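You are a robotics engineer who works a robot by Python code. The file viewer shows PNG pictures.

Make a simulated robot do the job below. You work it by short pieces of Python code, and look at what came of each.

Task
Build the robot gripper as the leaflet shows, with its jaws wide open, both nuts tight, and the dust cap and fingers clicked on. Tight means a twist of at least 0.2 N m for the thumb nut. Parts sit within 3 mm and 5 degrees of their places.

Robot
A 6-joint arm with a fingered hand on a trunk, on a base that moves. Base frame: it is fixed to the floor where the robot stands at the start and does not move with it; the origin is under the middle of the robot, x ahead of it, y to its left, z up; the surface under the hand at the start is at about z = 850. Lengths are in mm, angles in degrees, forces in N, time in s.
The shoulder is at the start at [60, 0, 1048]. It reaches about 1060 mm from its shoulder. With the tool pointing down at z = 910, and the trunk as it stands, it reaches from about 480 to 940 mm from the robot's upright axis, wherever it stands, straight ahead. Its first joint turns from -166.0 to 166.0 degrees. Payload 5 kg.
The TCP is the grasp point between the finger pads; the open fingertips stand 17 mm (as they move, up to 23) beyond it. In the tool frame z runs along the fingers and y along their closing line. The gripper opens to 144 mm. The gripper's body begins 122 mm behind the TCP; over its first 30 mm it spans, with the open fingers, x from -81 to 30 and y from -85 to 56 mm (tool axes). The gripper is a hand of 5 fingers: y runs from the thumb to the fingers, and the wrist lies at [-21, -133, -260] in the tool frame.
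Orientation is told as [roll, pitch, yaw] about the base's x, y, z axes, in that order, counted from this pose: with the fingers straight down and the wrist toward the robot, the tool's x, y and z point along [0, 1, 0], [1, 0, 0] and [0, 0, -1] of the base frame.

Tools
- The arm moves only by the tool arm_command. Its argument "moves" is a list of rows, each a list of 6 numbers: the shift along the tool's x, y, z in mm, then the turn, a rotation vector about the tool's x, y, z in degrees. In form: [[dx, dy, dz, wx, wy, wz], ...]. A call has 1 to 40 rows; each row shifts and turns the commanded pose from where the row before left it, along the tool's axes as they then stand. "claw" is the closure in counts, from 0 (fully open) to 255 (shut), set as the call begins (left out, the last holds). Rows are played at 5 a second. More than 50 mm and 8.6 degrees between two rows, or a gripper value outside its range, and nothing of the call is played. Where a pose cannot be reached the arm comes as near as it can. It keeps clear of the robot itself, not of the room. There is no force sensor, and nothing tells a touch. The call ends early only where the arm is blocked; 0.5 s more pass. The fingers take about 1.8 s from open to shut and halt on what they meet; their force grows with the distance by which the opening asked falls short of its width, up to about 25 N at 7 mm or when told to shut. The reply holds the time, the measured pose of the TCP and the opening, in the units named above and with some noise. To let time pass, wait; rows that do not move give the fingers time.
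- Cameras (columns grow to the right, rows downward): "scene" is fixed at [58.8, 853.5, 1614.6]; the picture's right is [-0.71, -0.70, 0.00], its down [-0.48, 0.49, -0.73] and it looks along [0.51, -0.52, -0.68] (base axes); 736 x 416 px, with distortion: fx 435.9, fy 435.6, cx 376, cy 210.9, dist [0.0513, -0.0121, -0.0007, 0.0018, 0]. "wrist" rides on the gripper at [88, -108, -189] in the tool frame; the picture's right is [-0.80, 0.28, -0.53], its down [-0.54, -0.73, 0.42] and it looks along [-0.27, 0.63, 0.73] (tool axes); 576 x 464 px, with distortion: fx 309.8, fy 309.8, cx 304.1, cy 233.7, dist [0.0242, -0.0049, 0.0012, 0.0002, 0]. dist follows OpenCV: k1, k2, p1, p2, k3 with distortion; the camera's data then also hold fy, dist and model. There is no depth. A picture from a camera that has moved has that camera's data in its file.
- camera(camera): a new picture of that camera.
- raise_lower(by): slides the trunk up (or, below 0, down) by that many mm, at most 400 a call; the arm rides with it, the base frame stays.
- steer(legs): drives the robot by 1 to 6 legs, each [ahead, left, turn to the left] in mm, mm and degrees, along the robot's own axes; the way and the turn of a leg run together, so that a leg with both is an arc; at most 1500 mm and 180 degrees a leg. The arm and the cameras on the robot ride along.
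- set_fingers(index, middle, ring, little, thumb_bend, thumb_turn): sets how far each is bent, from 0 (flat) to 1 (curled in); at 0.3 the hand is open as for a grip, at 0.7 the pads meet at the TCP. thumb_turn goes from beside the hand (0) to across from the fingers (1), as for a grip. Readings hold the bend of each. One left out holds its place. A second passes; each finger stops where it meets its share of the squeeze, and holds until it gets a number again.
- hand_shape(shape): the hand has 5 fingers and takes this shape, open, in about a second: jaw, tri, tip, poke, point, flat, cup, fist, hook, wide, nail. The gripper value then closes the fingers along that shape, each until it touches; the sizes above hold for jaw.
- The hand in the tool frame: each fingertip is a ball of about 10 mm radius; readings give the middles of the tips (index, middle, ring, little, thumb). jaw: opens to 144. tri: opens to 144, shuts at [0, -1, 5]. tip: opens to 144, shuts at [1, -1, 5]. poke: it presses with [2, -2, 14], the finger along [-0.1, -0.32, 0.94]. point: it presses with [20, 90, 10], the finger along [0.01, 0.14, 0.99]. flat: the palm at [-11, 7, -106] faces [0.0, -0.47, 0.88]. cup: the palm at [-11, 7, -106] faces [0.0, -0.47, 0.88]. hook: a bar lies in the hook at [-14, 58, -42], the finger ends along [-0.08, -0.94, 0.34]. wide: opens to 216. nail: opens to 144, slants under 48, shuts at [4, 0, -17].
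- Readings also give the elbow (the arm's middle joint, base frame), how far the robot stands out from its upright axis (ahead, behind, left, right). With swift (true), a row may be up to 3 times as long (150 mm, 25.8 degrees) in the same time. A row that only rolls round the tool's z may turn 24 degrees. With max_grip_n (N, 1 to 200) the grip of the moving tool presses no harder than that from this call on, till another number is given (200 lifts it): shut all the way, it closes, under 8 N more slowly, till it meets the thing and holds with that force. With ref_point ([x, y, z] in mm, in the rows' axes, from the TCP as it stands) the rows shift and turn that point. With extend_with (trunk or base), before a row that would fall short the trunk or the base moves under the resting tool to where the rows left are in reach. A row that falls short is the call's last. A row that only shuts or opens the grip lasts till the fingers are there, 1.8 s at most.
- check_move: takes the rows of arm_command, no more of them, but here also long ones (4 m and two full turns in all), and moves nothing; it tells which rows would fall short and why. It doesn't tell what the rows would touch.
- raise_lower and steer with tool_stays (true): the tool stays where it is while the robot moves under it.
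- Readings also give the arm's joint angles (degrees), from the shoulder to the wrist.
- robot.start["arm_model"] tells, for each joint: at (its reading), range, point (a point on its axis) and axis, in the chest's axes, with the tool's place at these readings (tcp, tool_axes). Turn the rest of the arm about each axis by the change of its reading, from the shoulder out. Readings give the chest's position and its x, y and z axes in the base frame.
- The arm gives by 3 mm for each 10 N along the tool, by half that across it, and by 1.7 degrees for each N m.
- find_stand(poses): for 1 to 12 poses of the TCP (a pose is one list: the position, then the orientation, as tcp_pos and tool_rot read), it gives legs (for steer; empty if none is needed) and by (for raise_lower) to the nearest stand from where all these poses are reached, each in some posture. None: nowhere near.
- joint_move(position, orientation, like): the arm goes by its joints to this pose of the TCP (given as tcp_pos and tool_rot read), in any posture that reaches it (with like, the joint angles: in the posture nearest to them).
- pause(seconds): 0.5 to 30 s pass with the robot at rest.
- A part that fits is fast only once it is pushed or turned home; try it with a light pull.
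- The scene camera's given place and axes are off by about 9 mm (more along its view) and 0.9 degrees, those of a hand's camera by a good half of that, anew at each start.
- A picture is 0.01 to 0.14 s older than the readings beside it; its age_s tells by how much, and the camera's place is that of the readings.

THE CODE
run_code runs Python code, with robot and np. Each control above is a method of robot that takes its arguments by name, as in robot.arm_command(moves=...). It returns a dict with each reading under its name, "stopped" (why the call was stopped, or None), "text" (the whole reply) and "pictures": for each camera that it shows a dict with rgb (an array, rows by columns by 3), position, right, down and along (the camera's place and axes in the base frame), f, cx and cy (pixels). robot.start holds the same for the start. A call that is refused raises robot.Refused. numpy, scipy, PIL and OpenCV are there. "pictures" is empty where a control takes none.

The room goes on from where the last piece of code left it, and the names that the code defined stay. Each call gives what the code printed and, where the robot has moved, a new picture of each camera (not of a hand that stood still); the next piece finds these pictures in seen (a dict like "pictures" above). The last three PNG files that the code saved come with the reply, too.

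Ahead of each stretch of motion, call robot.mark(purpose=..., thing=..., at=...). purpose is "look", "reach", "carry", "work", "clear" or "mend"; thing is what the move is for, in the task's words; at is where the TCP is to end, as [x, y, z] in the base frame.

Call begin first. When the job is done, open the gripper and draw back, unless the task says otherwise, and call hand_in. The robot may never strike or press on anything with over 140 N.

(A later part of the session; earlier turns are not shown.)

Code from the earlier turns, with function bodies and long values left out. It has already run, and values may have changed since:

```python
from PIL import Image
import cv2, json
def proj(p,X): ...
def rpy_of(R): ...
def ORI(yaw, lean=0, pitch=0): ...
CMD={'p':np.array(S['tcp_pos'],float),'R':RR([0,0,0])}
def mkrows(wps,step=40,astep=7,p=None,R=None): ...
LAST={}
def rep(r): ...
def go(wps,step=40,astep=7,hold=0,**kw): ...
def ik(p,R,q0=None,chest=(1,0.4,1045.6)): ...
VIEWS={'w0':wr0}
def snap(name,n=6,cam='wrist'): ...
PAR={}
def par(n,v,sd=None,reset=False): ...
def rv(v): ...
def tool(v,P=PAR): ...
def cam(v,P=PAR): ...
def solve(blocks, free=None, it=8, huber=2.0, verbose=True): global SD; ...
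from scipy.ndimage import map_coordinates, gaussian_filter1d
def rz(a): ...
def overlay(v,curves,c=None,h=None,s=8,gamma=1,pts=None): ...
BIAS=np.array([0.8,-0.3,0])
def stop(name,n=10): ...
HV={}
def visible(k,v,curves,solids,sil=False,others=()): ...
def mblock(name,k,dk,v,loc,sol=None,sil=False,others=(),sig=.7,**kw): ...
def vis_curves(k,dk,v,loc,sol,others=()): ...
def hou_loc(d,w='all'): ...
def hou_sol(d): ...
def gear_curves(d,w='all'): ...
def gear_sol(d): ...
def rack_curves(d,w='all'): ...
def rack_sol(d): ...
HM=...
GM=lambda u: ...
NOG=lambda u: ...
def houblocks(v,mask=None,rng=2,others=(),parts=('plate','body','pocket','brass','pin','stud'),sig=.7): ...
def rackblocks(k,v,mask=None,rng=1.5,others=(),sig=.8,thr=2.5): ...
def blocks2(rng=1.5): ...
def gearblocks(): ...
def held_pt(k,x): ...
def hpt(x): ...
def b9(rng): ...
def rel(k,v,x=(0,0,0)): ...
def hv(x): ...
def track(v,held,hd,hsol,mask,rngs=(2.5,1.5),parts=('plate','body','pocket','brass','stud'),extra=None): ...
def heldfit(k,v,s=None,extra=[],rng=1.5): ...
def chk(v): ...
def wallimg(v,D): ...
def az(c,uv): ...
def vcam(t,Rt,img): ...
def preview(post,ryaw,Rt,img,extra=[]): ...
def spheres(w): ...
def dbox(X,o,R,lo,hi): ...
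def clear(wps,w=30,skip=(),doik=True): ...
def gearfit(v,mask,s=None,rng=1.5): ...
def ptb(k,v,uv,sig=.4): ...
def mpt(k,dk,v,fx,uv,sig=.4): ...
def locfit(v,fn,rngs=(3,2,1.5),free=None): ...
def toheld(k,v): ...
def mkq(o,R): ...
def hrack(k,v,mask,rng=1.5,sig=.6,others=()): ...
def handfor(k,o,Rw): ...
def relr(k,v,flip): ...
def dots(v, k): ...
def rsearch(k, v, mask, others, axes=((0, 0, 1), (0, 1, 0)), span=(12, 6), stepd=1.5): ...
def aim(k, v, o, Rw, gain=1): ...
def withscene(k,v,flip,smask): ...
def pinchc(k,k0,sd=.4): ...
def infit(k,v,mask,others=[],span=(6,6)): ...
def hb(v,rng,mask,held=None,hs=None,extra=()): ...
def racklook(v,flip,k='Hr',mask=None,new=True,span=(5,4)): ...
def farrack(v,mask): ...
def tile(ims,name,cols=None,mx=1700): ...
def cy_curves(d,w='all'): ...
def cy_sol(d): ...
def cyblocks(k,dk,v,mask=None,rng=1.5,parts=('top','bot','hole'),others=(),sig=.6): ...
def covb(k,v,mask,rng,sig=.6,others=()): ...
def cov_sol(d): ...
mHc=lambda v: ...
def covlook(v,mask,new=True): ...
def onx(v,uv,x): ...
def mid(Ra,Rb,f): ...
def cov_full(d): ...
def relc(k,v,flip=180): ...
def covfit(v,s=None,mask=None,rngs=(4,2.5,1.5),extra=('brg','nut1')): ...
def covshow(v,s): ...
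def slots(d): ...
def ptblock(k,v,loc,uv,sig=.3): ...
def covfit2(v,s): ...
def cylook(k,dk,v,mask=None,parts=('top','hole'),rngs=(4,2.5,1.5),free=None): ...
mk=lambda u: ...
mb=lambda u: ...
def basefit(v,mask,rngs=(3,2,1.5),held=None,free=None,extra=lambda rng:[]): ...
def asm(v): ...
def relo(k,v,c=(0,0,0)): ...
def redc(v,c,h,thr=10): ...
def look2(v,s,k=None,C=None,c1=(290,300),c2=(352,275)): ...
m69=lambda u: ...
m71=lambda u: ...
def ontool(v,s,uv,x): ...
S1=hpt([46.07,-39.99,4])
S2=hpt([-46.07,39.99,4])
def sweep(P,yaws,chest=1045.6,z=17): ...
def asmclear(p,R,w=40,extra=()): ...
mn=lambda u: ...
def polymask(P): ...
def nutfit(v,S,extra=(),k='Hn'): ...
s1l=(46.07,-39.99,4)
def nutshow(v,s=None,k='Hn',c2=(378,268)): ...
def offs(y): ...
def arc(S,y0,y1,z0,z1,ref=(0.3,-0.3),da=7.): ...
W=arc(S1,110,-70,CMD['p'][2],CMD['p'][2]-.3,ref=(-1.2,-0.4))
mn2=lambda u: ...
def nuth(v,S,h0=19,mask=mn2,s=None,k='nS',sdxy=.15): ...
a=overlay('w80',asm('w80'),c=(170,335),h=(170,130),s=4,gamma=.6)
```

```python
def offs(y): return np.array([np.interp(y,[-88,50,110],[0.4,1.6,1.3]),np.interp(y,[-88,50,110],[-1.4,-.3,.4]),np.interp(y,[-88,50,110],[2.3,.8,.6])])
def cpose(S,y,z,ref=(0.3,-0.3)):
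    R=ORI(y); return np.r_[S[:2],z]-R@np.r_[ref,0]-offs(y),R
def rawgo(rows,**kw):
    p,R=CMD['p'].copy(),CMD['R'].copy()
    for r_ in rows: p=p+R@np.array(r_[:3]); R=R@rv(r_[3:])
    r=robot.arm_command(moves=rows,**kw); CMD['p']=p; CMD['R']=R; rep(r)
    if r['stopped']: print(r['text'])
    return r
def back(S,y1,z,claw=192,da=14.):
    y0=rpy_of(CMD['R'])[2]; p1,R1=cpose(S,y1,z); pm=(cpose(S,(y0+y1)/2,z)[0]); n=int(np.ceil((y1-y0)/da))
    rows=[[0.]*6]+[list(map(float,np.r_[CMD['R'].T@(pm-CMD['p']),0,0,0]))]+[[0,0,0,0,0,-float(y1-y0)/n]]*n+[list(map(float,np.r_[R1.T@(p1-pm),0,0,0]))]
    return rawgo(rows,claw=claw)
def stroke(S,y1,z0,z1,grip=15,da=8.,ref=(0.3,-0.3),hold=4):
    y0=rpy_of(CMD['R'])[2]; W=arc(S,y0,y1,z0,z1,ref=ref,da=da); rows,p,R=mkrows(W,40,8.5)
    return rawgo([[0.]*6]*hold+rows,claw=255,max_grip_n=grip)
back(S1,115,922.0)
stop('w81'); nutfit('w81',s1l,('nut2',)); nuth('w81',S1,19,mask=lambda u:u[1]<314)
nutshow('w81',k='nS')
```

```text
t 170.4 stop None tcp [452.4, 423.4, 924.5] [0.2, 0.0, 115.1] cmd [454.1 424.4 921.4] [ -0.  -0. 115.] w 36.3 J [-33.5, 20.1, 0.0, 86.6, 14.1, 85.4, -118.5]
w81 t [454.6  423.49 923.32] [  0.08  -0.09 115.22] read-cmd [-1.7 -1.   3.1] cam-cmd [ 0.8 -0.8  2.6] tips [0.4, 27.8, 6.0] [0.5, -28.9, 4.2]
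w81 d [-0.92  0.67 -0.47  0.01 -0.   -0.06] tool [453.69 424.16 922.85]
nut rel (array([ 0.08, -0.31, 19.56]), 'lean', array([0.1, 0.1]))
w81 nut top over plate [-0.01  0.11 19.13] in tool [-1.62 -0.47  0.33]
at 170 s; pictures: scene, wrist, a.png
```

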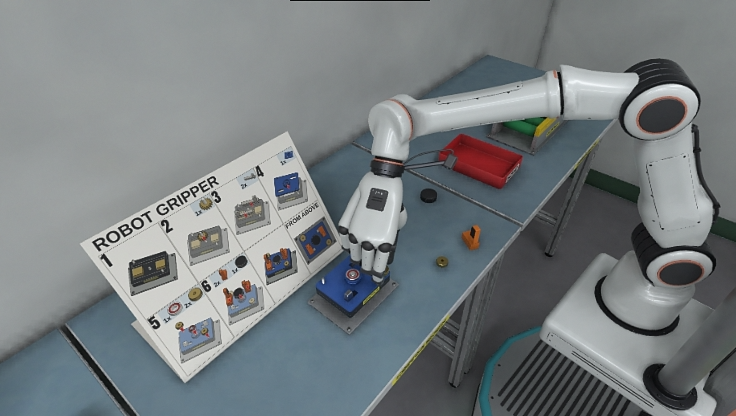

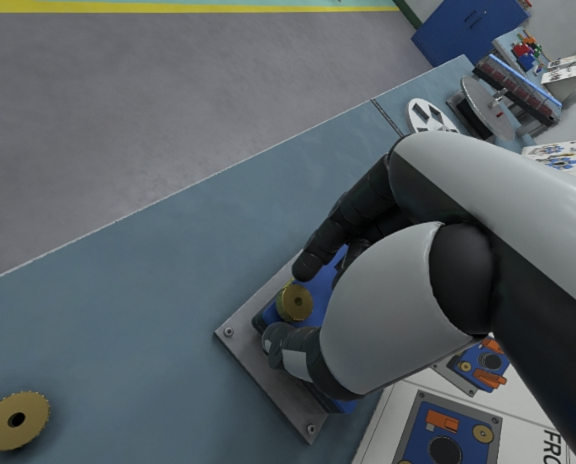

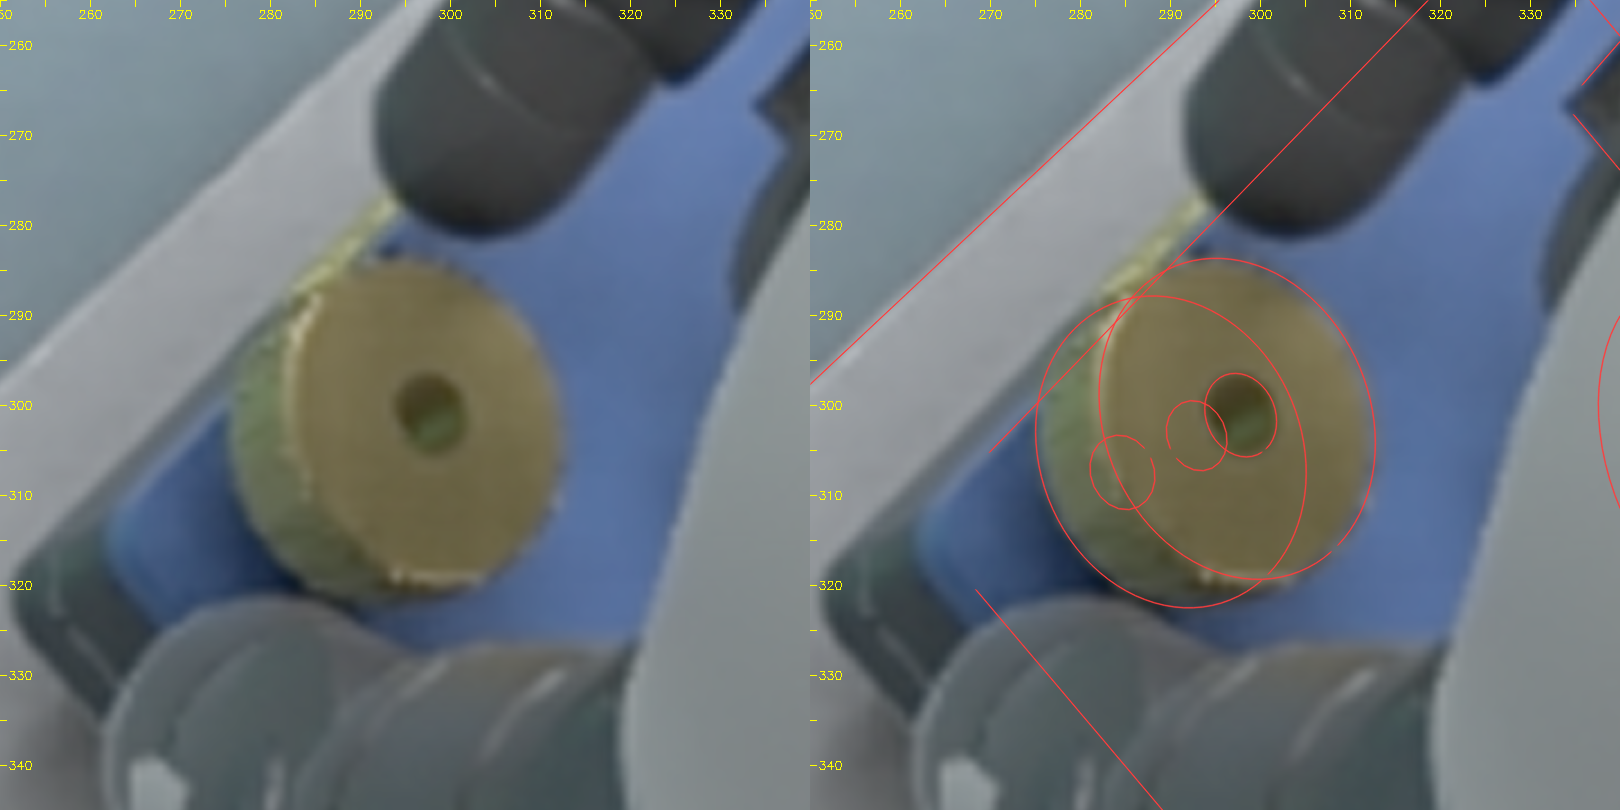

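```python
def stroke(S,y1,z0,z1,grip=15,da=8.,ref=(0.3,-0.3),hold=4,pre=(0,0,0)):
    y0=rpy_of(CMD['R'])[2]; W=arc(S,y0,y1,z0,z1,ref=ref,da=da); pre=np.array(pre,float)
    rows,p,R=mkrows(W,40,8.5,p=CMD['p']+CMD['R']@pre)
    return rawgo([list(map(float,np.r_[pre,0,0,0]))]+[[0.]*6]*(hold-1)+rows,claw=255,max_grip_n=grip)
stroke(S1,-75,921.6,920.4,ref=(-.2,-.3),pre=(-1.,0,.5))
stop('w82'); nutfit('w82',s1l); nuth('w82',S1,18)
nutshow('w82',k='nS')
```

```text
t 176.4 stop None tcp [454.5, 425.7, 922.4] [0.4, 0.0, -75.3] cmd [455.  425.5 918.2] [  0.   0. -75.] w 22.5 J [-58.3, 34.2, 0.0, 66.0, -76.1, 133.1, 83.5]
w82 t [456.01 424.75 920.96] [  0.32   0.03 -75.42] read-cmd [-0.5  0.2  4.2] cam-cmd [ 1.1 -1.5  4. ] tips [0.6, 19.7, 4.9] [0.6, -21.3, 4.6]
w82 d [-0.55 -0.82  0.54 -0.13  0.18  0.03] tool [455.46 423.93 921.5 ]
nut rel (array([ 0.32, -1.07, 18.22]), 'lean', array([-0. , -0.1]))
w82 nut top over plate [ 0.12  0.22 18.99] in tool [ 0.11 -0.36 -0.87]
at 176 s; pictures: scene, wrist, a.png
```

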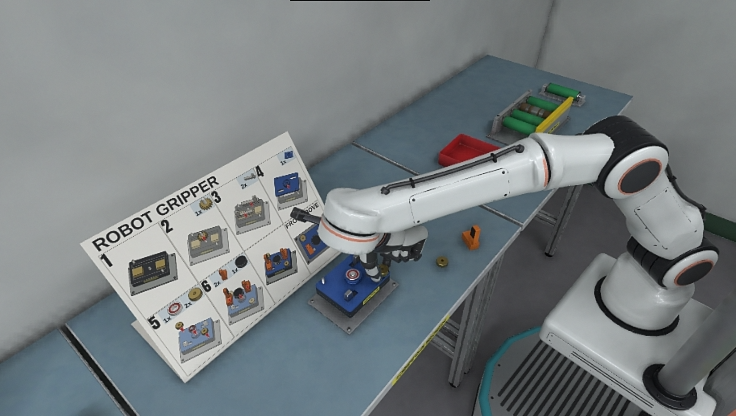

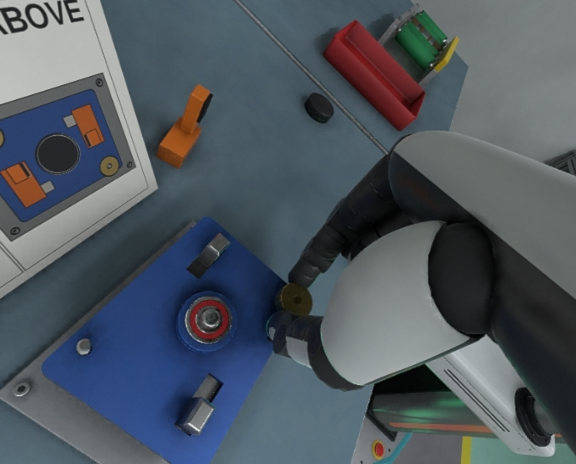

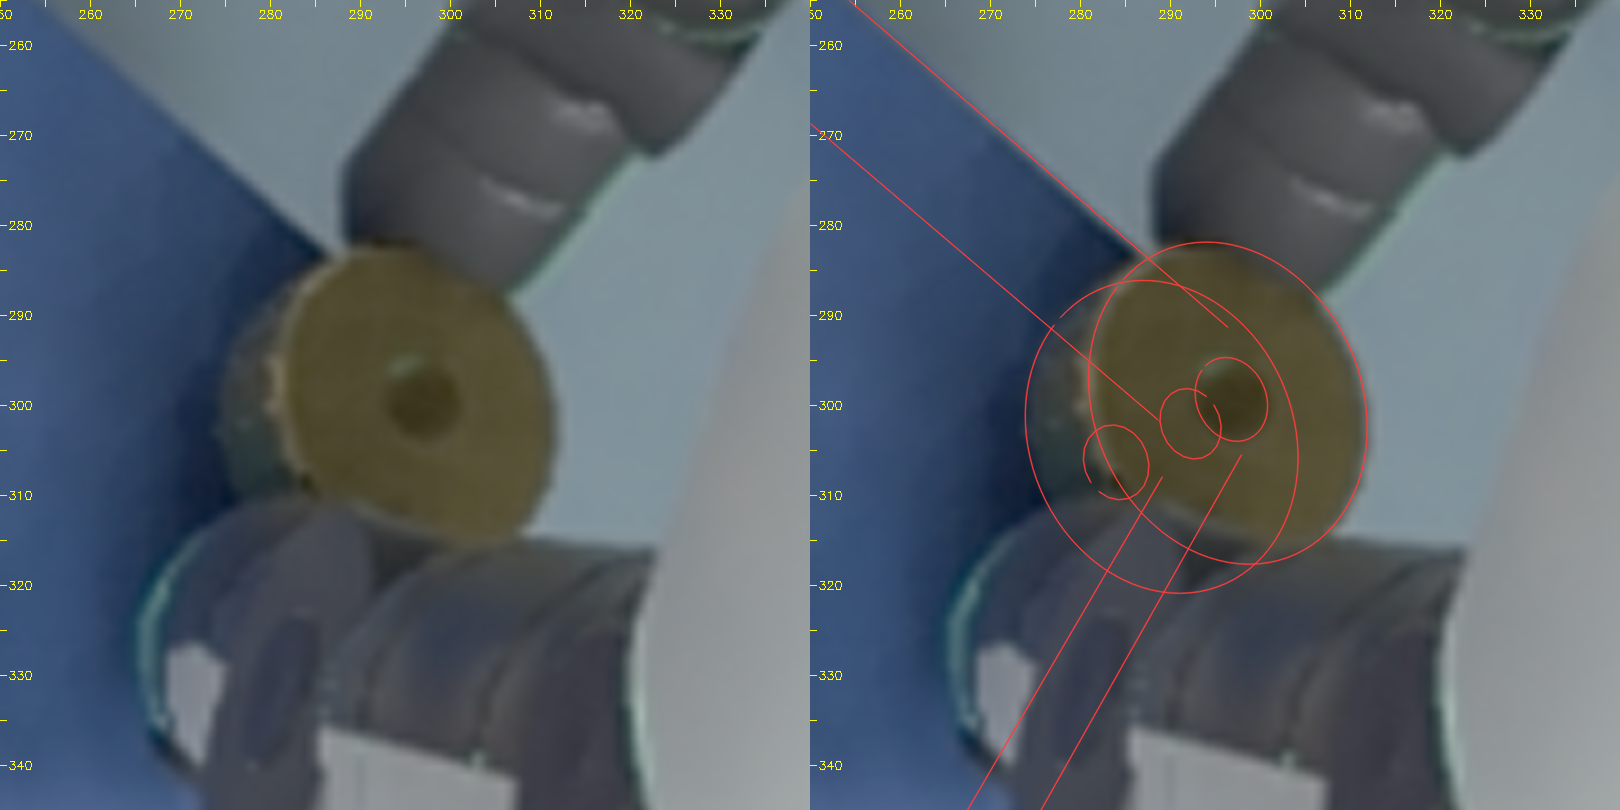

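```python
q0=np.array(LAST['r']['joint angles']); ch=LAST['r']['chest position'][2]; print(ch, LAST['r']["joints allow a turn about the tool's z of"])
for P in (S1,S2):
    q=ik(P+[0,0,17],ORI(50),np.array([-43,0,0,110,0,35,-20.]),chest=(1,.4,ch))[0]; qm=q.copy()
    for ys in (range(50,200,10),range(50,-130,-10)):
        q=qm.copy()
        for y in ys:
            q,e,pts=ik(P+[0,0,17],ORI(y),q,chest=(1,.4,ch))
            if y>=110 or y<=-30: print(y,q[[0,1,3,4,5,6]].round().astype(int).tolist(),round(e,1),'elbow',pts[3].round())
    print()
```

```text
947.4 [20.0, -230.0]
110 [-34, 19, 89, 17, 80, -113] 0.0 elbow [ 186.   84. 1270.]
120 [-34, 23, 84, 12, 89, -123] 0.0 elbow [ 204.   95. 1259.]
130 [-34, 27, 78, 7, 98, -134] 0.0 elbow [ 220.  108. 1247.]
140 [-35, 30, 72, 1, 108, -144] 0.0 elbow [ 235.  122. 1233.]
150 [-36, 34, 66, -6, 117, -155] 0.0 elbow [ 249.  136. 1218.]
160 [-37, 38, 60, -14, 128, -167] 0.0 elbow [ 260.  151. 1202.]
170 [-39, 38, 60, -19, 129, -172] 17.6 elbow [ 253.  157. 1203.]
180 [-42, 36, 63, -20, 124, -172] 44.1 elbow [ 238.  158. 1213.]
190 [-45, 33, 67, -23, 120, -172] 69.5 elbow [ 221.  159. 1223.]
-30 [-60, 17, 91, -65, 90, 75] 0.0 elbow [ 131.  124. 1274.]
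-40 [-61, 21, 86, -67, 99, 78] 0.0 elbow [ 141.  142. 1264.]
-50 [-60, 25, 81, -69, 109, 80] 0.0 elbow [ 152.  160. 1252.]
-60 [-60, 29, 75, -72, 118, 82] 0.0 elbow [ 164.  177. 1239.]
-70 [-59, 33, 69, -74, 128, 83] 0.0 elbow [ 177.  192. 1224.]
-80 [-58, 37, 63, -78, 138, 83] 0.0 elbow [ 191.  205. 1208.]
-90 [-56, 40, 57, -83, 150, 81] 0.0 elbow [ 205.  215. 1192.]
-100 [-55, 44, 51, -91, 164, 77] 0.8 elbow [ 218.  222. 1177.]
-110 [-53, 43, 51, -86, 164, 86] 9.2 elbow [ 224.  217. 1178.]
-120 [-51, 43, 51, -81, 164, 95] 15.1 elbow [ 230.  212. 1178.]

110 [-37, 40, 57, 11, 88, -106] 0.0 elbow [ 266.  155. 1194.]
120 [-37, 46, 48, 6, 100, -117] 0.0 elbow [ 285.  169. 1166.]
130 [-37, 53, 35, -1, 114, -129] 0.0 elbow [ 305.  186. 1127.]
140 [-38, 66, 12, -12, 135, -143] 3.9 elbow [ 329.  208. 1055.]
150 [-38, 66, 12, -17, 140, -155] 16.2 elbow [ 327.  210. 1055.]
160 [-39, 66, 12, -23, 146, -168] 27.9 elbow [ 324.  214. 1056.]
170 [-40, 61, 21, -23, 141, -172] 42.0 elbow [ 311.  213. 1085.]
180 [-42, 56, 30, -21, 133, -172] 63.5 elbow [ 293.  211. 1115.]
190 [-45, 51, 37, -22, 126, -172] 87.3 elbow [ 274.  211. 1139.]
-30 [-59, 39, 59, -68, 100, 63] 0.0 elbow [ 191.  217. 1198.]
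-40 [-59, 45, 50, -73, 112, 63] 0.0 elbow [ 202.  237. 1172.]
-50 [-59, 52, 38, -81, 128, 60] 0.0 elbow [ 216.  259. 1136.]
-60 [-59, 66, 12, -105, 158, 37] 1.5 elbow [ 237.  290. 1056.]
-70 [-58, 65, 14, -108, 164, 41] 14.0 elbow [ 239.  286. 1062.]
-80 [-57, 63, 18, -104, 164, 52] 26.6 elbow [ 240.  279. 1076.]
-90 [-56, 61, 21, -99, 164, 62] 38.4 elbow [ 242.  273. 1087.]
-100 [-55, 59, 23, -94, 164, 73] 48.9 elbow [ 246.  266. 1094.]
-110 [-54, 59, 24, -88, 164, 83] 57.4 elbow [ 252.  259. 1099.]
-120 [-52, 58, 25, -82, 164, 94] 63.5 elbow [ 258.  253. 1101.]
at 176 s; pictures: none, as the robot has not moved
```

```python
NV=[83]
def nv(): n='w%d'%NV[0]; NV[0]+=1; return n
def cyc(S,sl,ya,yb,h,drop=.6,grip=18,zmin=919.4):
    z=max(S[2]+h-.5,zmin)
    r=back(S,ya,z+.2)
    if r['stopped']: return False
    r=stroke(S,yb,z,max(z-drop-.3,zmin-.4),ref=(0,-.3),pre=(-.6,0,.3),grip=grip)
    v=nv(); stop(v); basefit(v,HM['tipn']); nuth(v,S,h-drop)
    return not r['stopped']
ok=cyc(S1,s1l,145,-82,18.9)
if ok: ok=cyc(S1,s1l,145,-82,18.3)
nutshow('w%d'%(NV[0]-1),k='nS')
```

```text
t 181.6 stop None tcp [452.9, 422.2, 925.2] [-0.2, -0.1, 145.0] cmd [453.9 424.4 921.4] [  0.   0. 145.] w 37.8 J [-35.1, 31.4, 0.0, 70.0, -2.3, 112.8, -149.8]
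t 189.5 stop None tcp [457.5, 424.6, 924.2] [0.2, 0.1, -82.1] cmd [454.8 425.5 918.6] [  0.   0. -82.] w 21.8 J [-57.2, 36.8, 0.0, 61.6, -79.0, 140.5, 82.6]
w83 t [457.6  424.64 922.26] [  0.26   0.19 -82.09] read-cmd [ 2.7 -0.9  5.6] cam-cmd [ 3.2 -0.7  5.3] tips [1.1, 18.1, 4.7] [0.9, -21.3, 3.9]
w83 d [ 0.15 -1.54  0.67 -0.11  0.21  0.04] tool [457.75 423.1  922.94]
w83 nut top over plate [ 0.14  0.15 18.22] in tool [-2.17 -1.5   1.34]
t 195.1 stop None tcp [452.0, 423.0, 925.4] [-0.2, 0.0, 144.8] cmd [453.9 424.4 920.8] [ -0.   0. 145.] w 37.9 J [-35.2, 31.5, 0.0, 70.0, -2.2, 112.5, -149.4]
t 203.1 stop None tcp [454.0, 424.4, 923.6] [0.5, 0.0, -82.5] cmd [454.8 425.5 918. ] [  0.   0. -82.] w 21.4 J [-57.4, 36.7, 0.0, 61.9, -78.9, 140.5, 83.3]
w84 t [455.51 424.28 921.62] [  0.43   0.02 -82.43] read-cmd [-0.8 -1.1  5.6] cam-cmd [ 0.5 -1.6  5.2] tips [1.3, 18.9, 4.7] [0.2, -21.3, 4.1]
w84 d [-0.78 -0.92 -0.29 -0.13  0.24  0.02] tool [454.72 423.36 921.33]
w84 nut top over plate [ 0.13  0.19 17.6 ] in tool [ 0.83 -0.83  0.36]
at 203 s; pictures: scene, wrist, a.png
```

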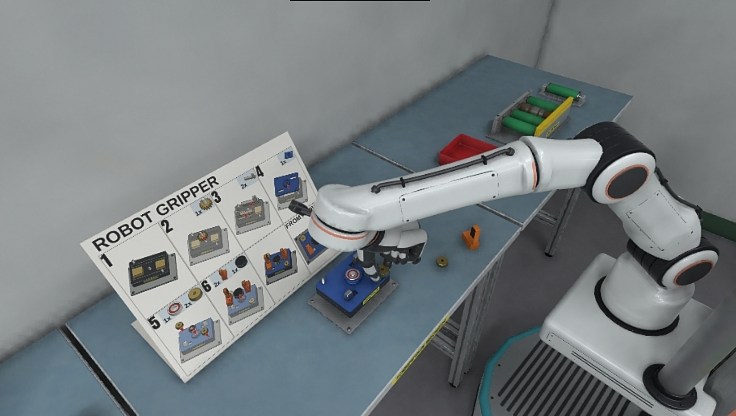

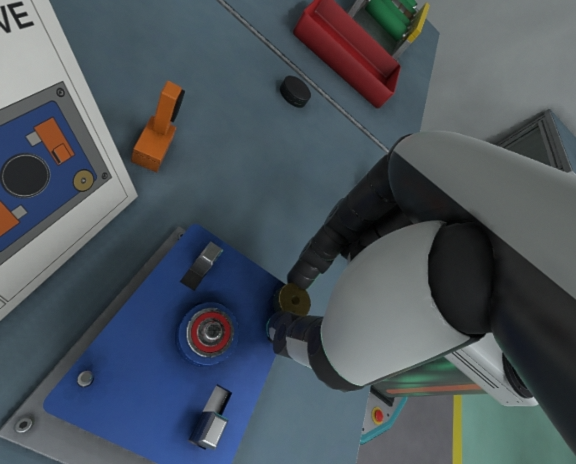

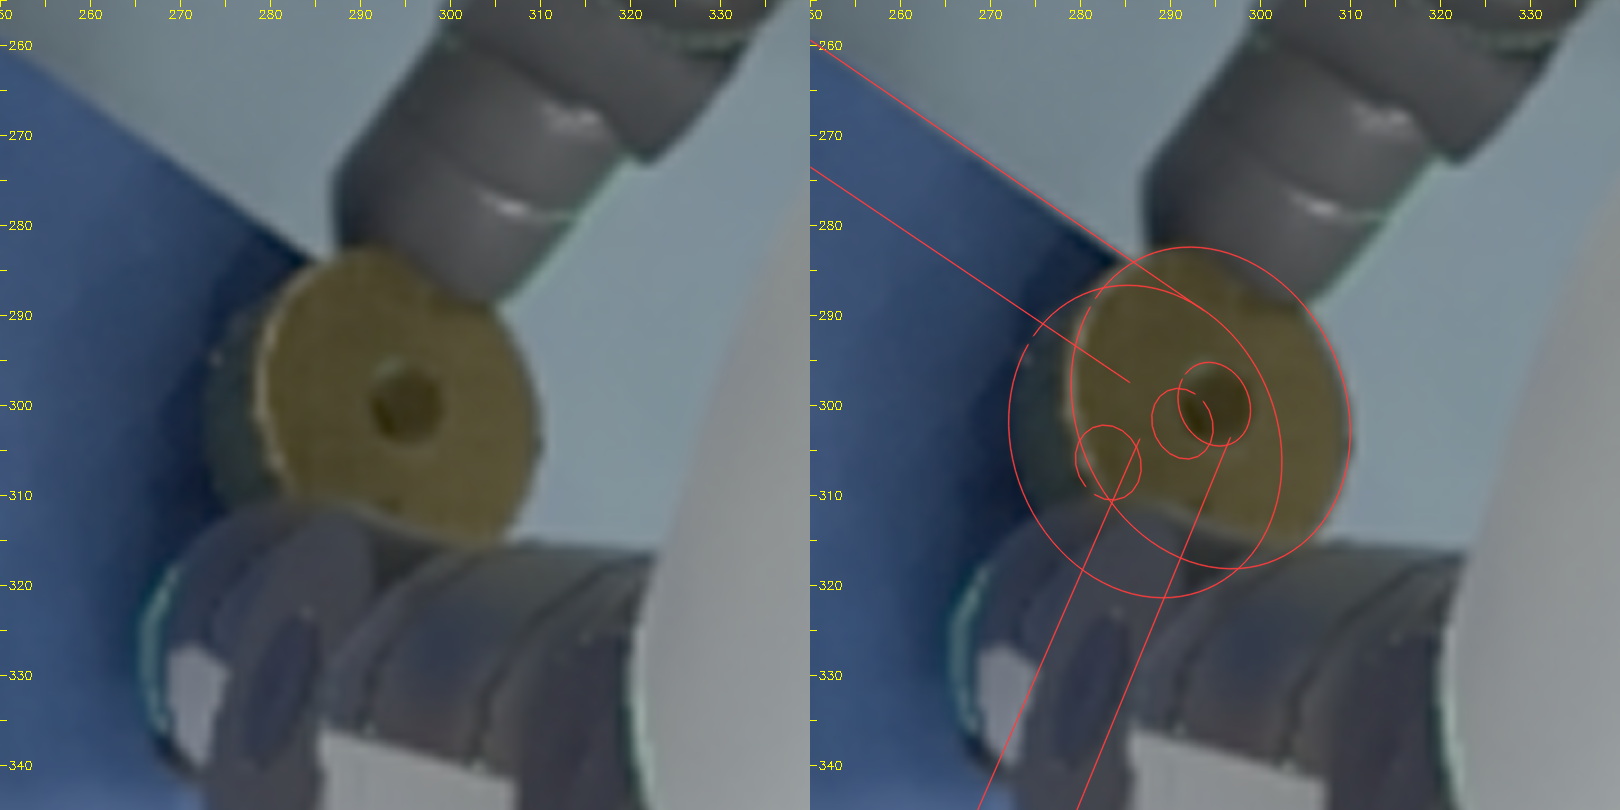

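```python
def offs(y): return np.array([np.interp(y,[-88,50,110,145],[0.6,1.6,1.0,0.2]),np.interp(y,[-88,50,110,145],[-1.6,-.3,.2,-.5]),np.interp(y,[-88,50,110,145],[2.8,.8,1.0,2.3])])
ok=cyc(S1,s1l,145,-82,17.6)
if ok: ok=cyc(S1,s1l,145,-82,17.0)
nutshow('w%d'%(NV[0]-1),k='nS')
```

```text
t 208.4 stop None tcp [454.0, 423.6, 924.1] [-0.2, 0.0, 144.9] cmd [455.  425.3 918.4] [ -0.   0. 145.] w 36.4 J [-35.1, 31.4, 0.0, 70.2, -2.0, 112.3, -149.6]
t 216.2 stop None tcp [456.5, 424.6, 923.0] [0.6, -0.1, -82.7] cmd [454.6 425.7 916.9] [  0.   0. -82.] w 21.5 J [-57.3, 36.9, 0.0, 61.7, -79.2, 140.9, 83.2]
w85 t [456.57 424.61 920.84] [  0.4   -0.14 -82.82] read-cmd [ 1.9 -1.1  6.1] cam-cmd [ 1.5 -1.2  5.8] tips [2.3, 19.4, 5.3] [2.1, -21.3, 4.3]
w85 d [-0.84 -1.32  0.62 -0.11  0.21  0.03] tool [455.73 423.29 921.46]
w85 nut top over plate [ 0.08  0.08 17.01] in tool [-0.26 -1.09  1.07]
t 221.7 stop None tcp [453.2, 424.6, 923.8] [0.1, -0.1, 144.5] cmd [455.  425.3 917.8] [ -0.   0. 145.] w 36.9 J [-35.2, 31.7, 0.0, 69.8, -2.1, 112.5, -149.1]
t 229.4 stop None tcp [453.3, 424.6, 923.5] [0.2, 0.0, -82.8] cmd [454.6 425.7 916.3] [  0.   0. -82.] w 19.6 J [-57.3, 37.0, 0.0, 61.5, -79.3, 141.4, 82.8]
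w86 t [455.32 424.23 920.77] [  0.2   -0.06 -82.74] read-cmd [-1.3 -1.1  7.2] cam-cmd [ 1.  -2.3  6.2] tips [1.3, 19.0, 4.9] [1.6, -20.4, 4.1]
w86 d [-1.33 -0.98  0.73 -0.11  0.24 -0.03] tool [453.99 423.25 921.49]
w86 nut top over plate [ 0.14  0.17 16.31] in tool [ 1.56 -0.85  1.8 ]
at 229 s; pictures: scene, wrist, a.png
```

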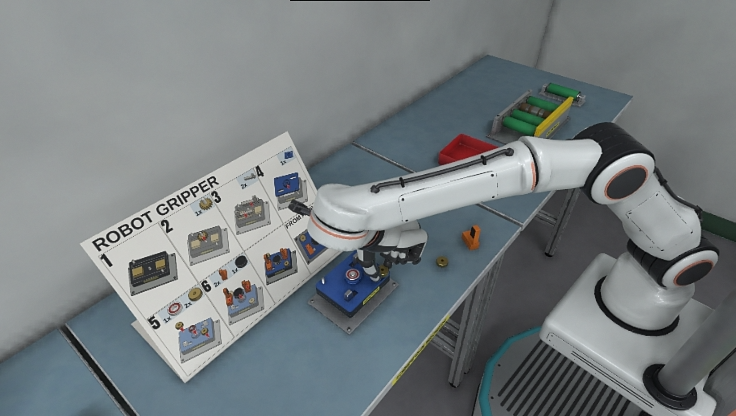

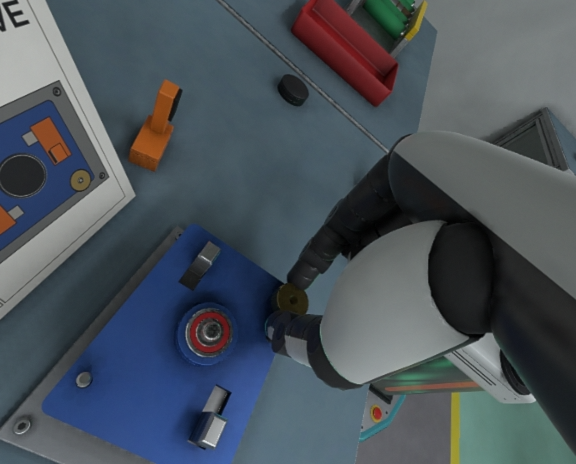

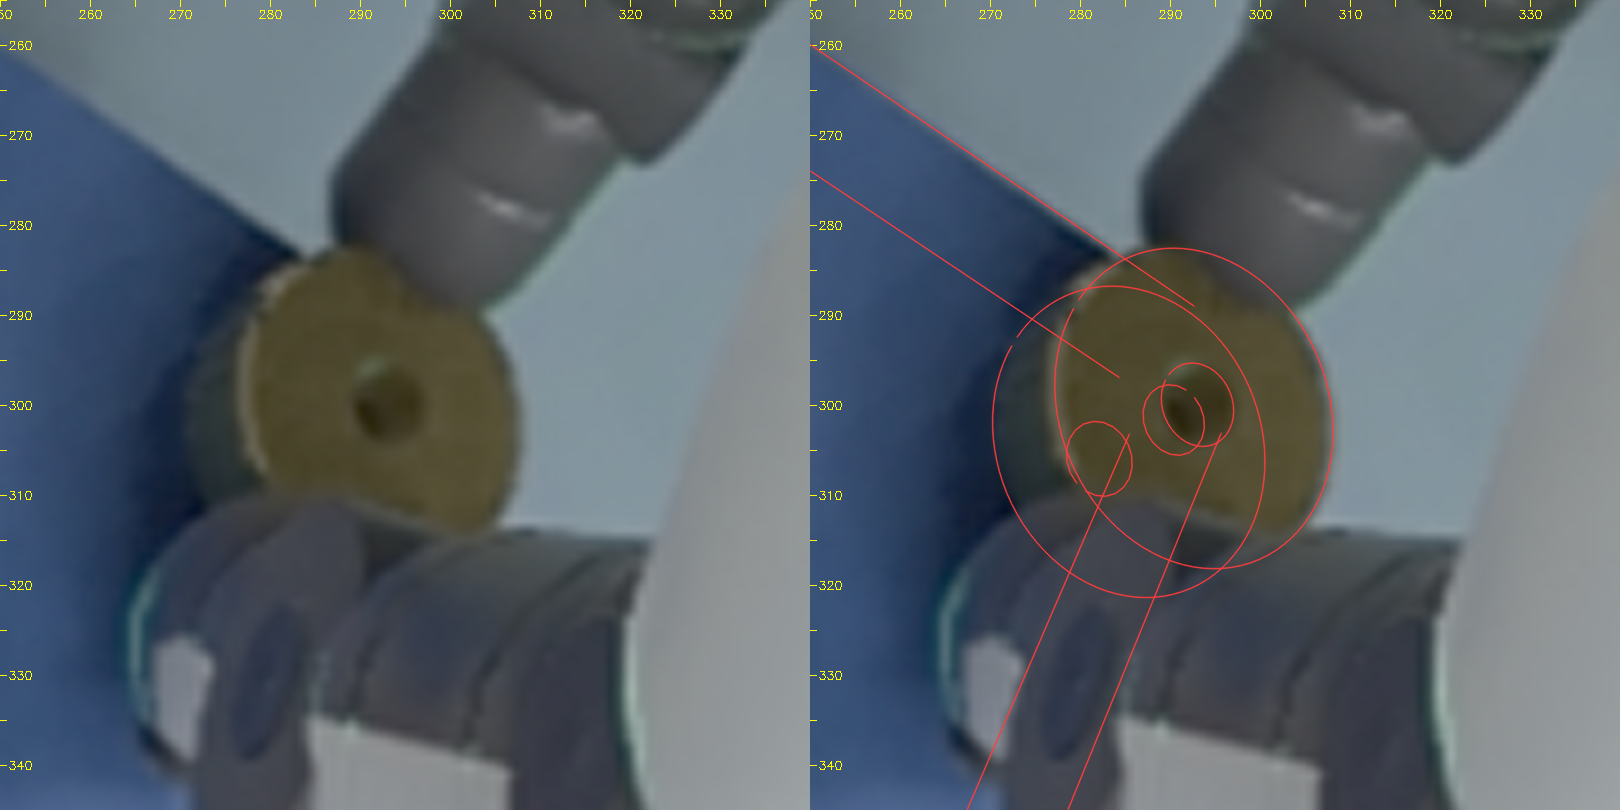

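```python
def offs(y): return np.array([np.interp(y,[-88,50,110,145],[0.6,1.6,1.0,0.2]),np.interp(y,[-88,50,110,145],[-1.6,-.3,.2,-.5]),np.interp(y,[-88,50,110,145],[2.8,1.2,1.8,3.8])])
back(S1,145,919.8)
v=nv(); stop(v); basefit(v,HM['tipn']); nuth(v,S1,16.2,mask=lambda u:u[1]<314)
nutshow(v,k='nS')
```

```text
t 235.0 stop None tcp [452.6, 423.5, 922.2] [0.3, -0.2, 144.4] cmd [455.  425.3 916. ] [ -0.   0. 145.] w 35.9 J [-35.2, 31.8, 0.0, 69.9, -2.1, 112.5, -149.1]
w87 t [455.09 423.36 919.92] [  0.29  -0.1  144.52] read-cmd [-2.4 -1.8  6.2] cam-cmd [ 0.3 -3.2  5.5] tips [0.4, 27.4, 6.4] [0.1, -29.4, 3.8]
w87 d [-1.14  0.56  0.33  0.04  0.02 -0.02] tool [453.95 423.93 920.25]
w87 nut top over plate [-0.05  0.16 16.47] in tool [-1.29 -0.86  0.39]
at 235 s; pictures: scene, wrist, a.png
```

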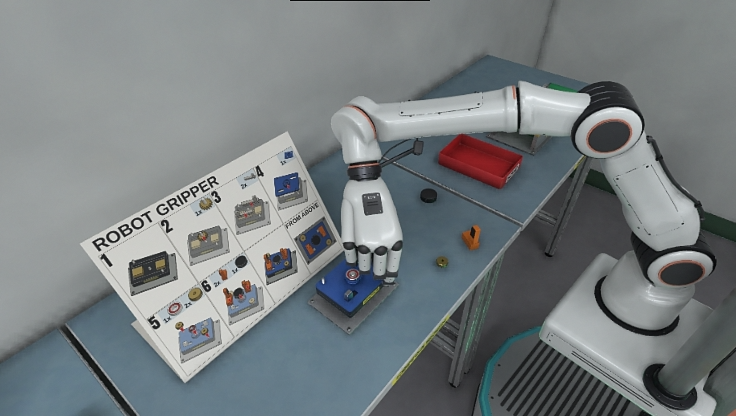

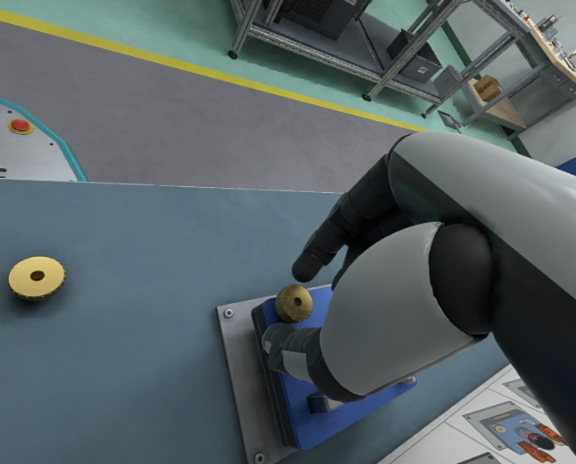

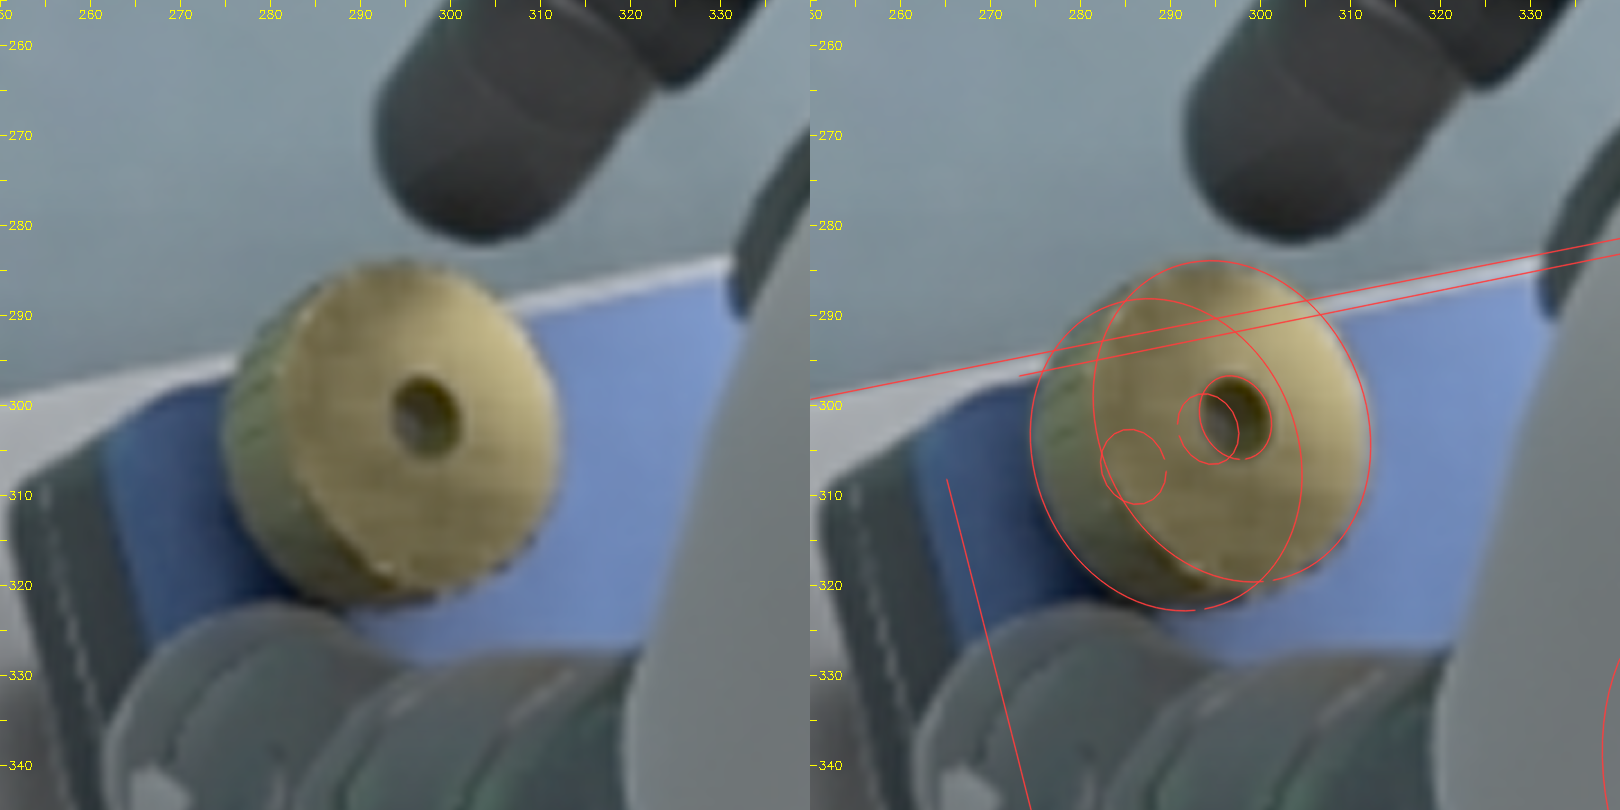

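```python
stroke(S1,-82,919.4,919.0,ref=(0,-.3),pre=(-1.,-.4,.5),grip=25)
v=nv(); stop(v); basefit(v,HM['tipn']); nuth(v,S1,15.8)
print(LAST['r']['bend'])
nutshow(v,k='nS')
```

```text
t 241.9 stop None tcp [455.2, 423.3, 921.6] [0.6, -0.2, -82.4] cmd [454.6 425.7 916.3] [  0.   0. -82.] w 19.7 J [-57.3, 36.8, 0.0, 61.9, -78.9, 140.4, 83.4]
w88 t [456.1  423.65 919.71] [  0.28  -0.15 -82.54] read-cmd [ 0.6 -2.4  5.3] cam-cmd [ 1.4 -2.8  5. ] tips [2.4, 18.8, 5.3] [1.4, -21.3, 3.9]
w88 d [ 0.11 -0.33  1.12 -0.06  0.17  0.09] tool [456.21 423.32 920.83]
w88 nut top over plate [ 0.13  0.17 15.81] in tool [-0.66 -1.07  1.64]
[0.65, 1.0, 1.0, 1.0, 0.65, 1.0]
at 242 s; pictures: scene, wrist, a.png
```

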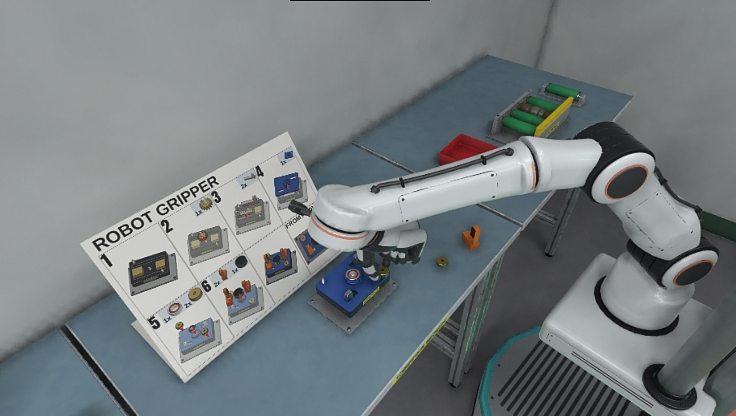

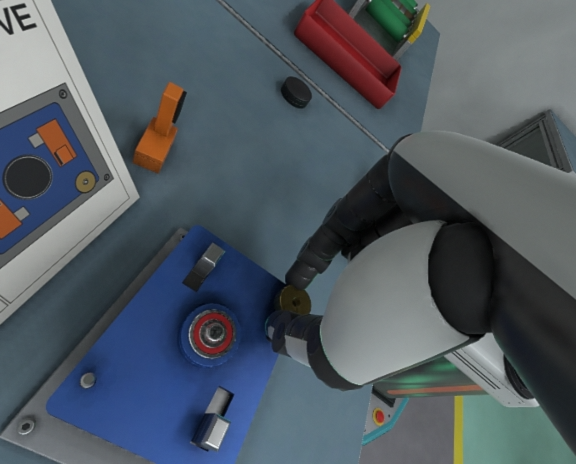

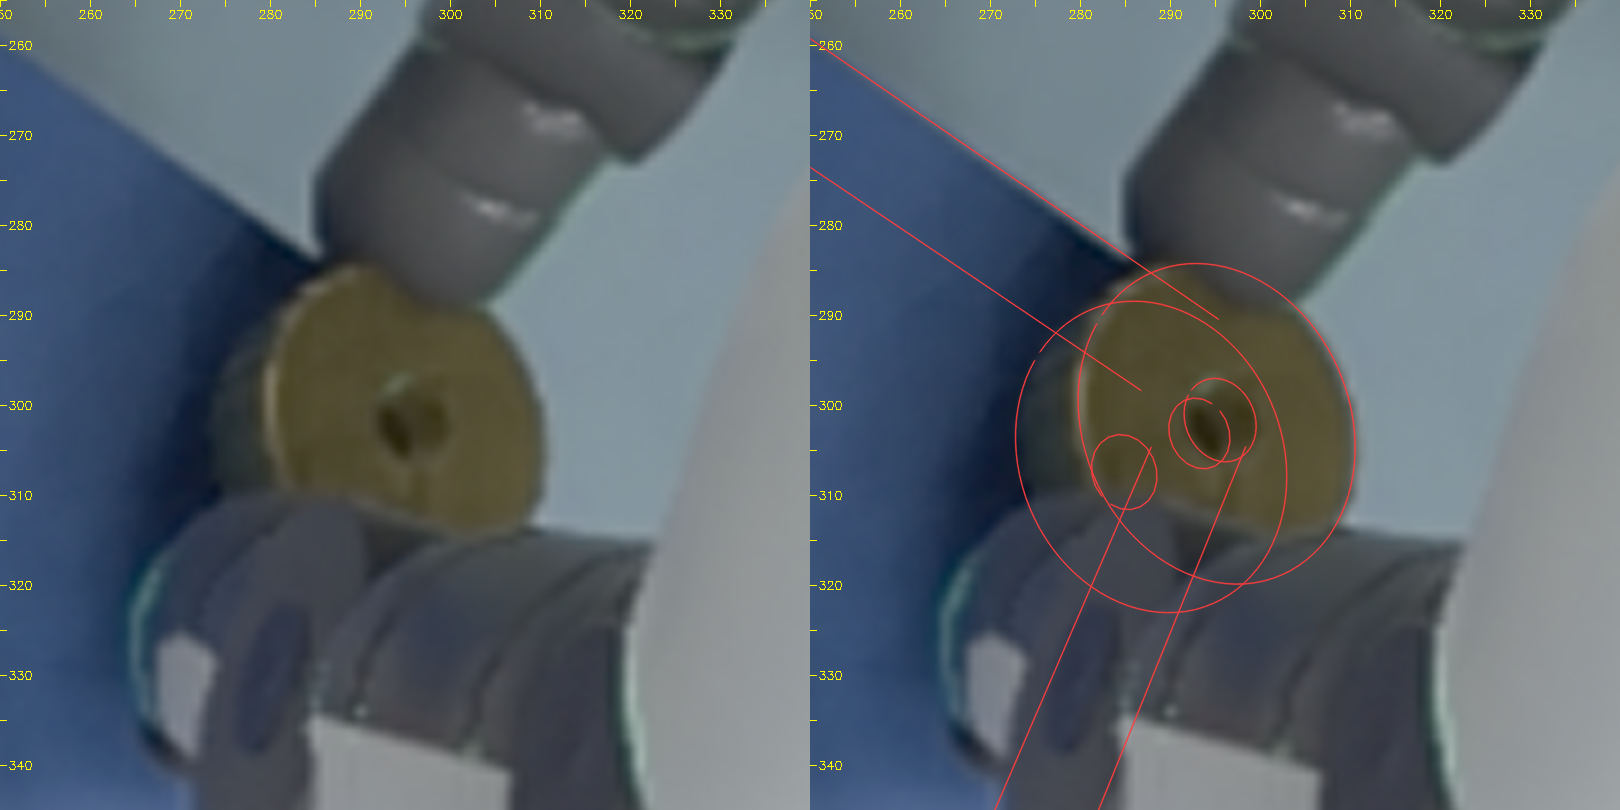

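```python
def ringprof(v,o,r,dz,th):
    X=np.c_[o[0]+r*np.cos(th),o[1]+r*np.sin(th),np.full(len(th),o[2]+dz)]; uv=proj(cam(v),X).reshape(-1,2)
    g=VIEWS[v]['rgb'].astype(float)[...,:2].mean(2); return map_coordinates(g,uv[:,::-1].T,order=3,mode='nearest'),uv
th=np.radians(np.arange(0,360,.5))
import matplotlib; matplotlib.use('Agg'); import matplotlib.pyplot as plt
fig,ax=plt.subplots(4,2,figsize=(16,12))
def unwrap(v,o):
    rows=[ringprof(v,o,r,0,th)[0] for r in np.arange(11,14.1,.25)]+[ringprof(v,o,12.8,-dz,th)[0] for dz in np.arange(0,11,.5)]
    A=np.array(rows); return A-gaussian_filter1d(A,12,axis=1,mode='wrap')
for i,(v,k,h) in enumerate((('w87','nut2',None),('w81','nut2',None),('w87',None,16.4),('w88',None,15.8))):
    if k:
        par('tmp',np.r_[PAR[k][:3],0,0,0],[3,3,.01,.01,.1,.1],reset=True)
        for rng in (3,1.5): solve(cyblocks('tmp','nutd',v,None,rng,('top','hole')),free=['tmp'],it=4,verbose=False)
        o=PAR['tmp'][:3].copy(); print(v,o)
    else: nuth(v,S1,h); o=PAR['nS'][:3].copy()
    A=unwrap(v,o); ax[i,0].imshow(A,aspect='auto',extent=(0,360,A.shape[0],0),vmin=-6,vmax=6,cmap='gray')
    F=np.abs(np.fft.rfft(A,axis=1)); ax[i,1].plot(F[:13].mean(0)[:70]); ax[i,1].plot(F[13:].mean(0)[:70]); ax[i,1].grid()
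plt.tight_layout(); plt.savefig('a.png',dpi=100); plt.close()
```

```text
Traceback (most recent call last):
  File "code147", line 5, in <module>
    import matplotlib; matplotlib.use('Agg'); import matplotlib.pyplot as plt
    ^^^^^^^^^^^^^^^^^
ModuleNotFoundError: No module named 'matplotlib'
at 242 s; pictures: none, as the robot has not moved
```

```python
def unwrap(v,o):
    rows=[ringprof(v,o,r,0,th)[0] for r in np.arange(11,14.1,.25)]+[ringprof(v,o,12.8,-dz,th)[0] for dz in np.arange(0,11,.5)]
    A=np.array(rows); return A-gaussian_filter1d(A,12,axis=1,mode='wrap')
ims=[]
for i,(v,k,h) in enumerate((('w87','nut2',None),('w81','nut2',None),('w87',None,16.4),('w81',None,19.1),('w88',None,15.8))):
    if k:
        par('tmp',np.r_[PAR[k][:3],0,0,0],[3,3,.01,.01,.1,.1],reset=True)
        for rng in (3,1.5): solve(cyblocks('tmp','nutd',v,None,rng,('top','hole')),free=['tmp'],it=4,verbose=False)
        o=PAR['tmp'][:3].copy(); print(v,o)
    else: nuth(v,S1,h); o=PAR['nS'][:3].copy()
    A=unwrap(v,o); ims.append(np.repeat(cv2.resize(np.clip(128+A*16,0,255).astype(np.uint8),(1440,175),interpolation=cv2.INTER_NEAREST)[...,None],3,2))
    F=np.abs(np.fft.rfft(A,axis=1)); a=F[:13].mean(0); b=F[13:].mean(0); a[:18]=0;b[:18]=0; print(np.argsort(-a)[:4],np.sort(-a)[:4].round(),np.argsort(-b)[:4],np.sort(-b)[:4].round())
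tile(ims,'a.png',1)
```

```text
w87 [407.80645853 278.33304342 866.70332409]
[24 25 23 27] [-1114.  -665.  -471.  -395.] [24 23 22 20] [-1136. -1098.  -996.  -659.]
w81 [407.61941679 278.6023679  866.70423163]
[24 25 49 26] [-888. -693. -388. -373.] [24 25 23 22] [-1514. -1290. -1115.  -790.]
w87 nut top over plate [-0.03  0.12 16.54] in tool [-1.24 -0.84  0.32]
[18 25 20 27] [-473. -392. -367. -353.] [21 24 25 20] [-380. -352. -350. -327.]
w81 nut top over plate [-0.    0.08 19.19] in tool [-1.59 -0.46  0.27]
[25 26 23 24] [-388. -333. -323. -278.] [24 25 23 18] [-514. -471. -438. -389.]
w88 nut top over plate [ 0.13  0.17 15.81] in tool [-0.66 -1.07  1.64]
[22 18 20 23] [-377. -339. -334. -300.] [21 18 22 20] [-316. -305. -257. -246.]
at 242 s; pictures: a.png
```

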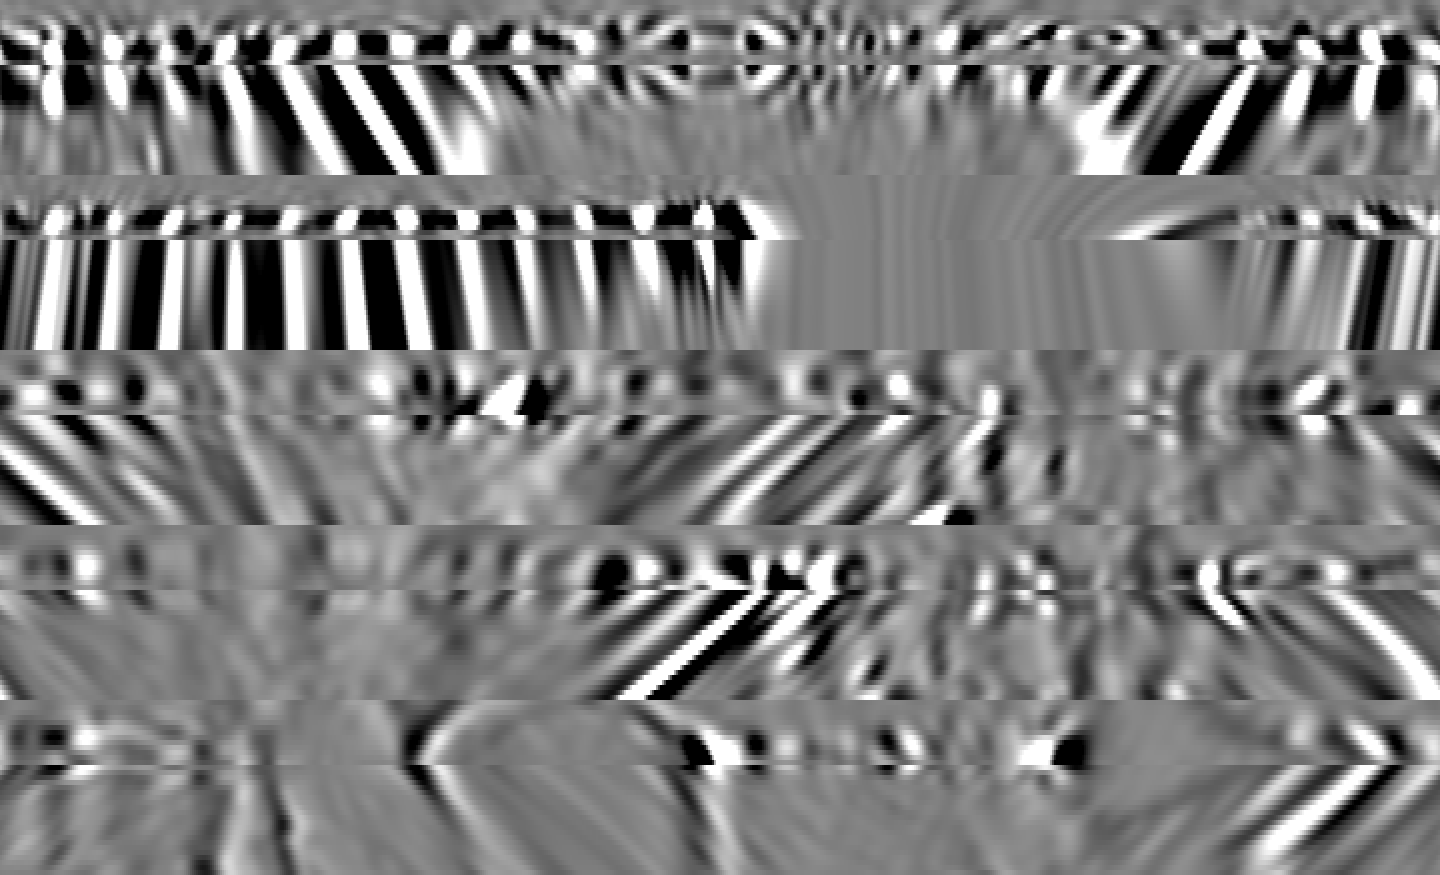

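```python
back(S1,145,919.0)
stroke(S1,-82,918.6,918.6,ref=(0,-.3),pre=(-1.,-.4,.5),grip=25)
v=nv(); stop(v); basefit(v,HM['tipn']); nuth(v,S1,15.5)
print(LAST['r']['bend'])
nutshow(v,k='nS')
```

```text
t 247.4 stop None tcp [453.2, 424.8, 921.7] [0.1, -0.4, 144.5] cmd [455.  425.3 915.2] [ -0.  -0. 145.] w 37.4 J [-35.1, 31.7, 0.0, 70.2, -1.7, 112.2, -149.2]
t 254.5 stop None tcp [468.5, 427.9, 925.2] [1.3, 0.2, -82.7] cmd [454.6 425.7 915.9] [  0.   0. -82.] w 0.0 J [-56.9, 37.5, 0.0, 60.1, -79.7, 140.5, 83.1]
w89 t [465.08 426.31 922.14] [  1.34   0.13 -82.68] read-cmd [13.9  2.2  9.3] cam-cmd [15.1  0.6  9.5] tips [5.2, -8.5, 0.8] [1.0, -21.9, 6.4]
w89 d [-0.29  0.37  0.4  -0.12  0.05 -0.13] tool [464.79 426.68 922.54]
w89 nut top over plate [-0.06 -0.08 17.75] in tool [-9.86  0.99  1.19]
[0.73, 0.96, 0.97, 0.99, 0.7, 1.0]
at 254 s; pictures: scene, wrist, a.png
```

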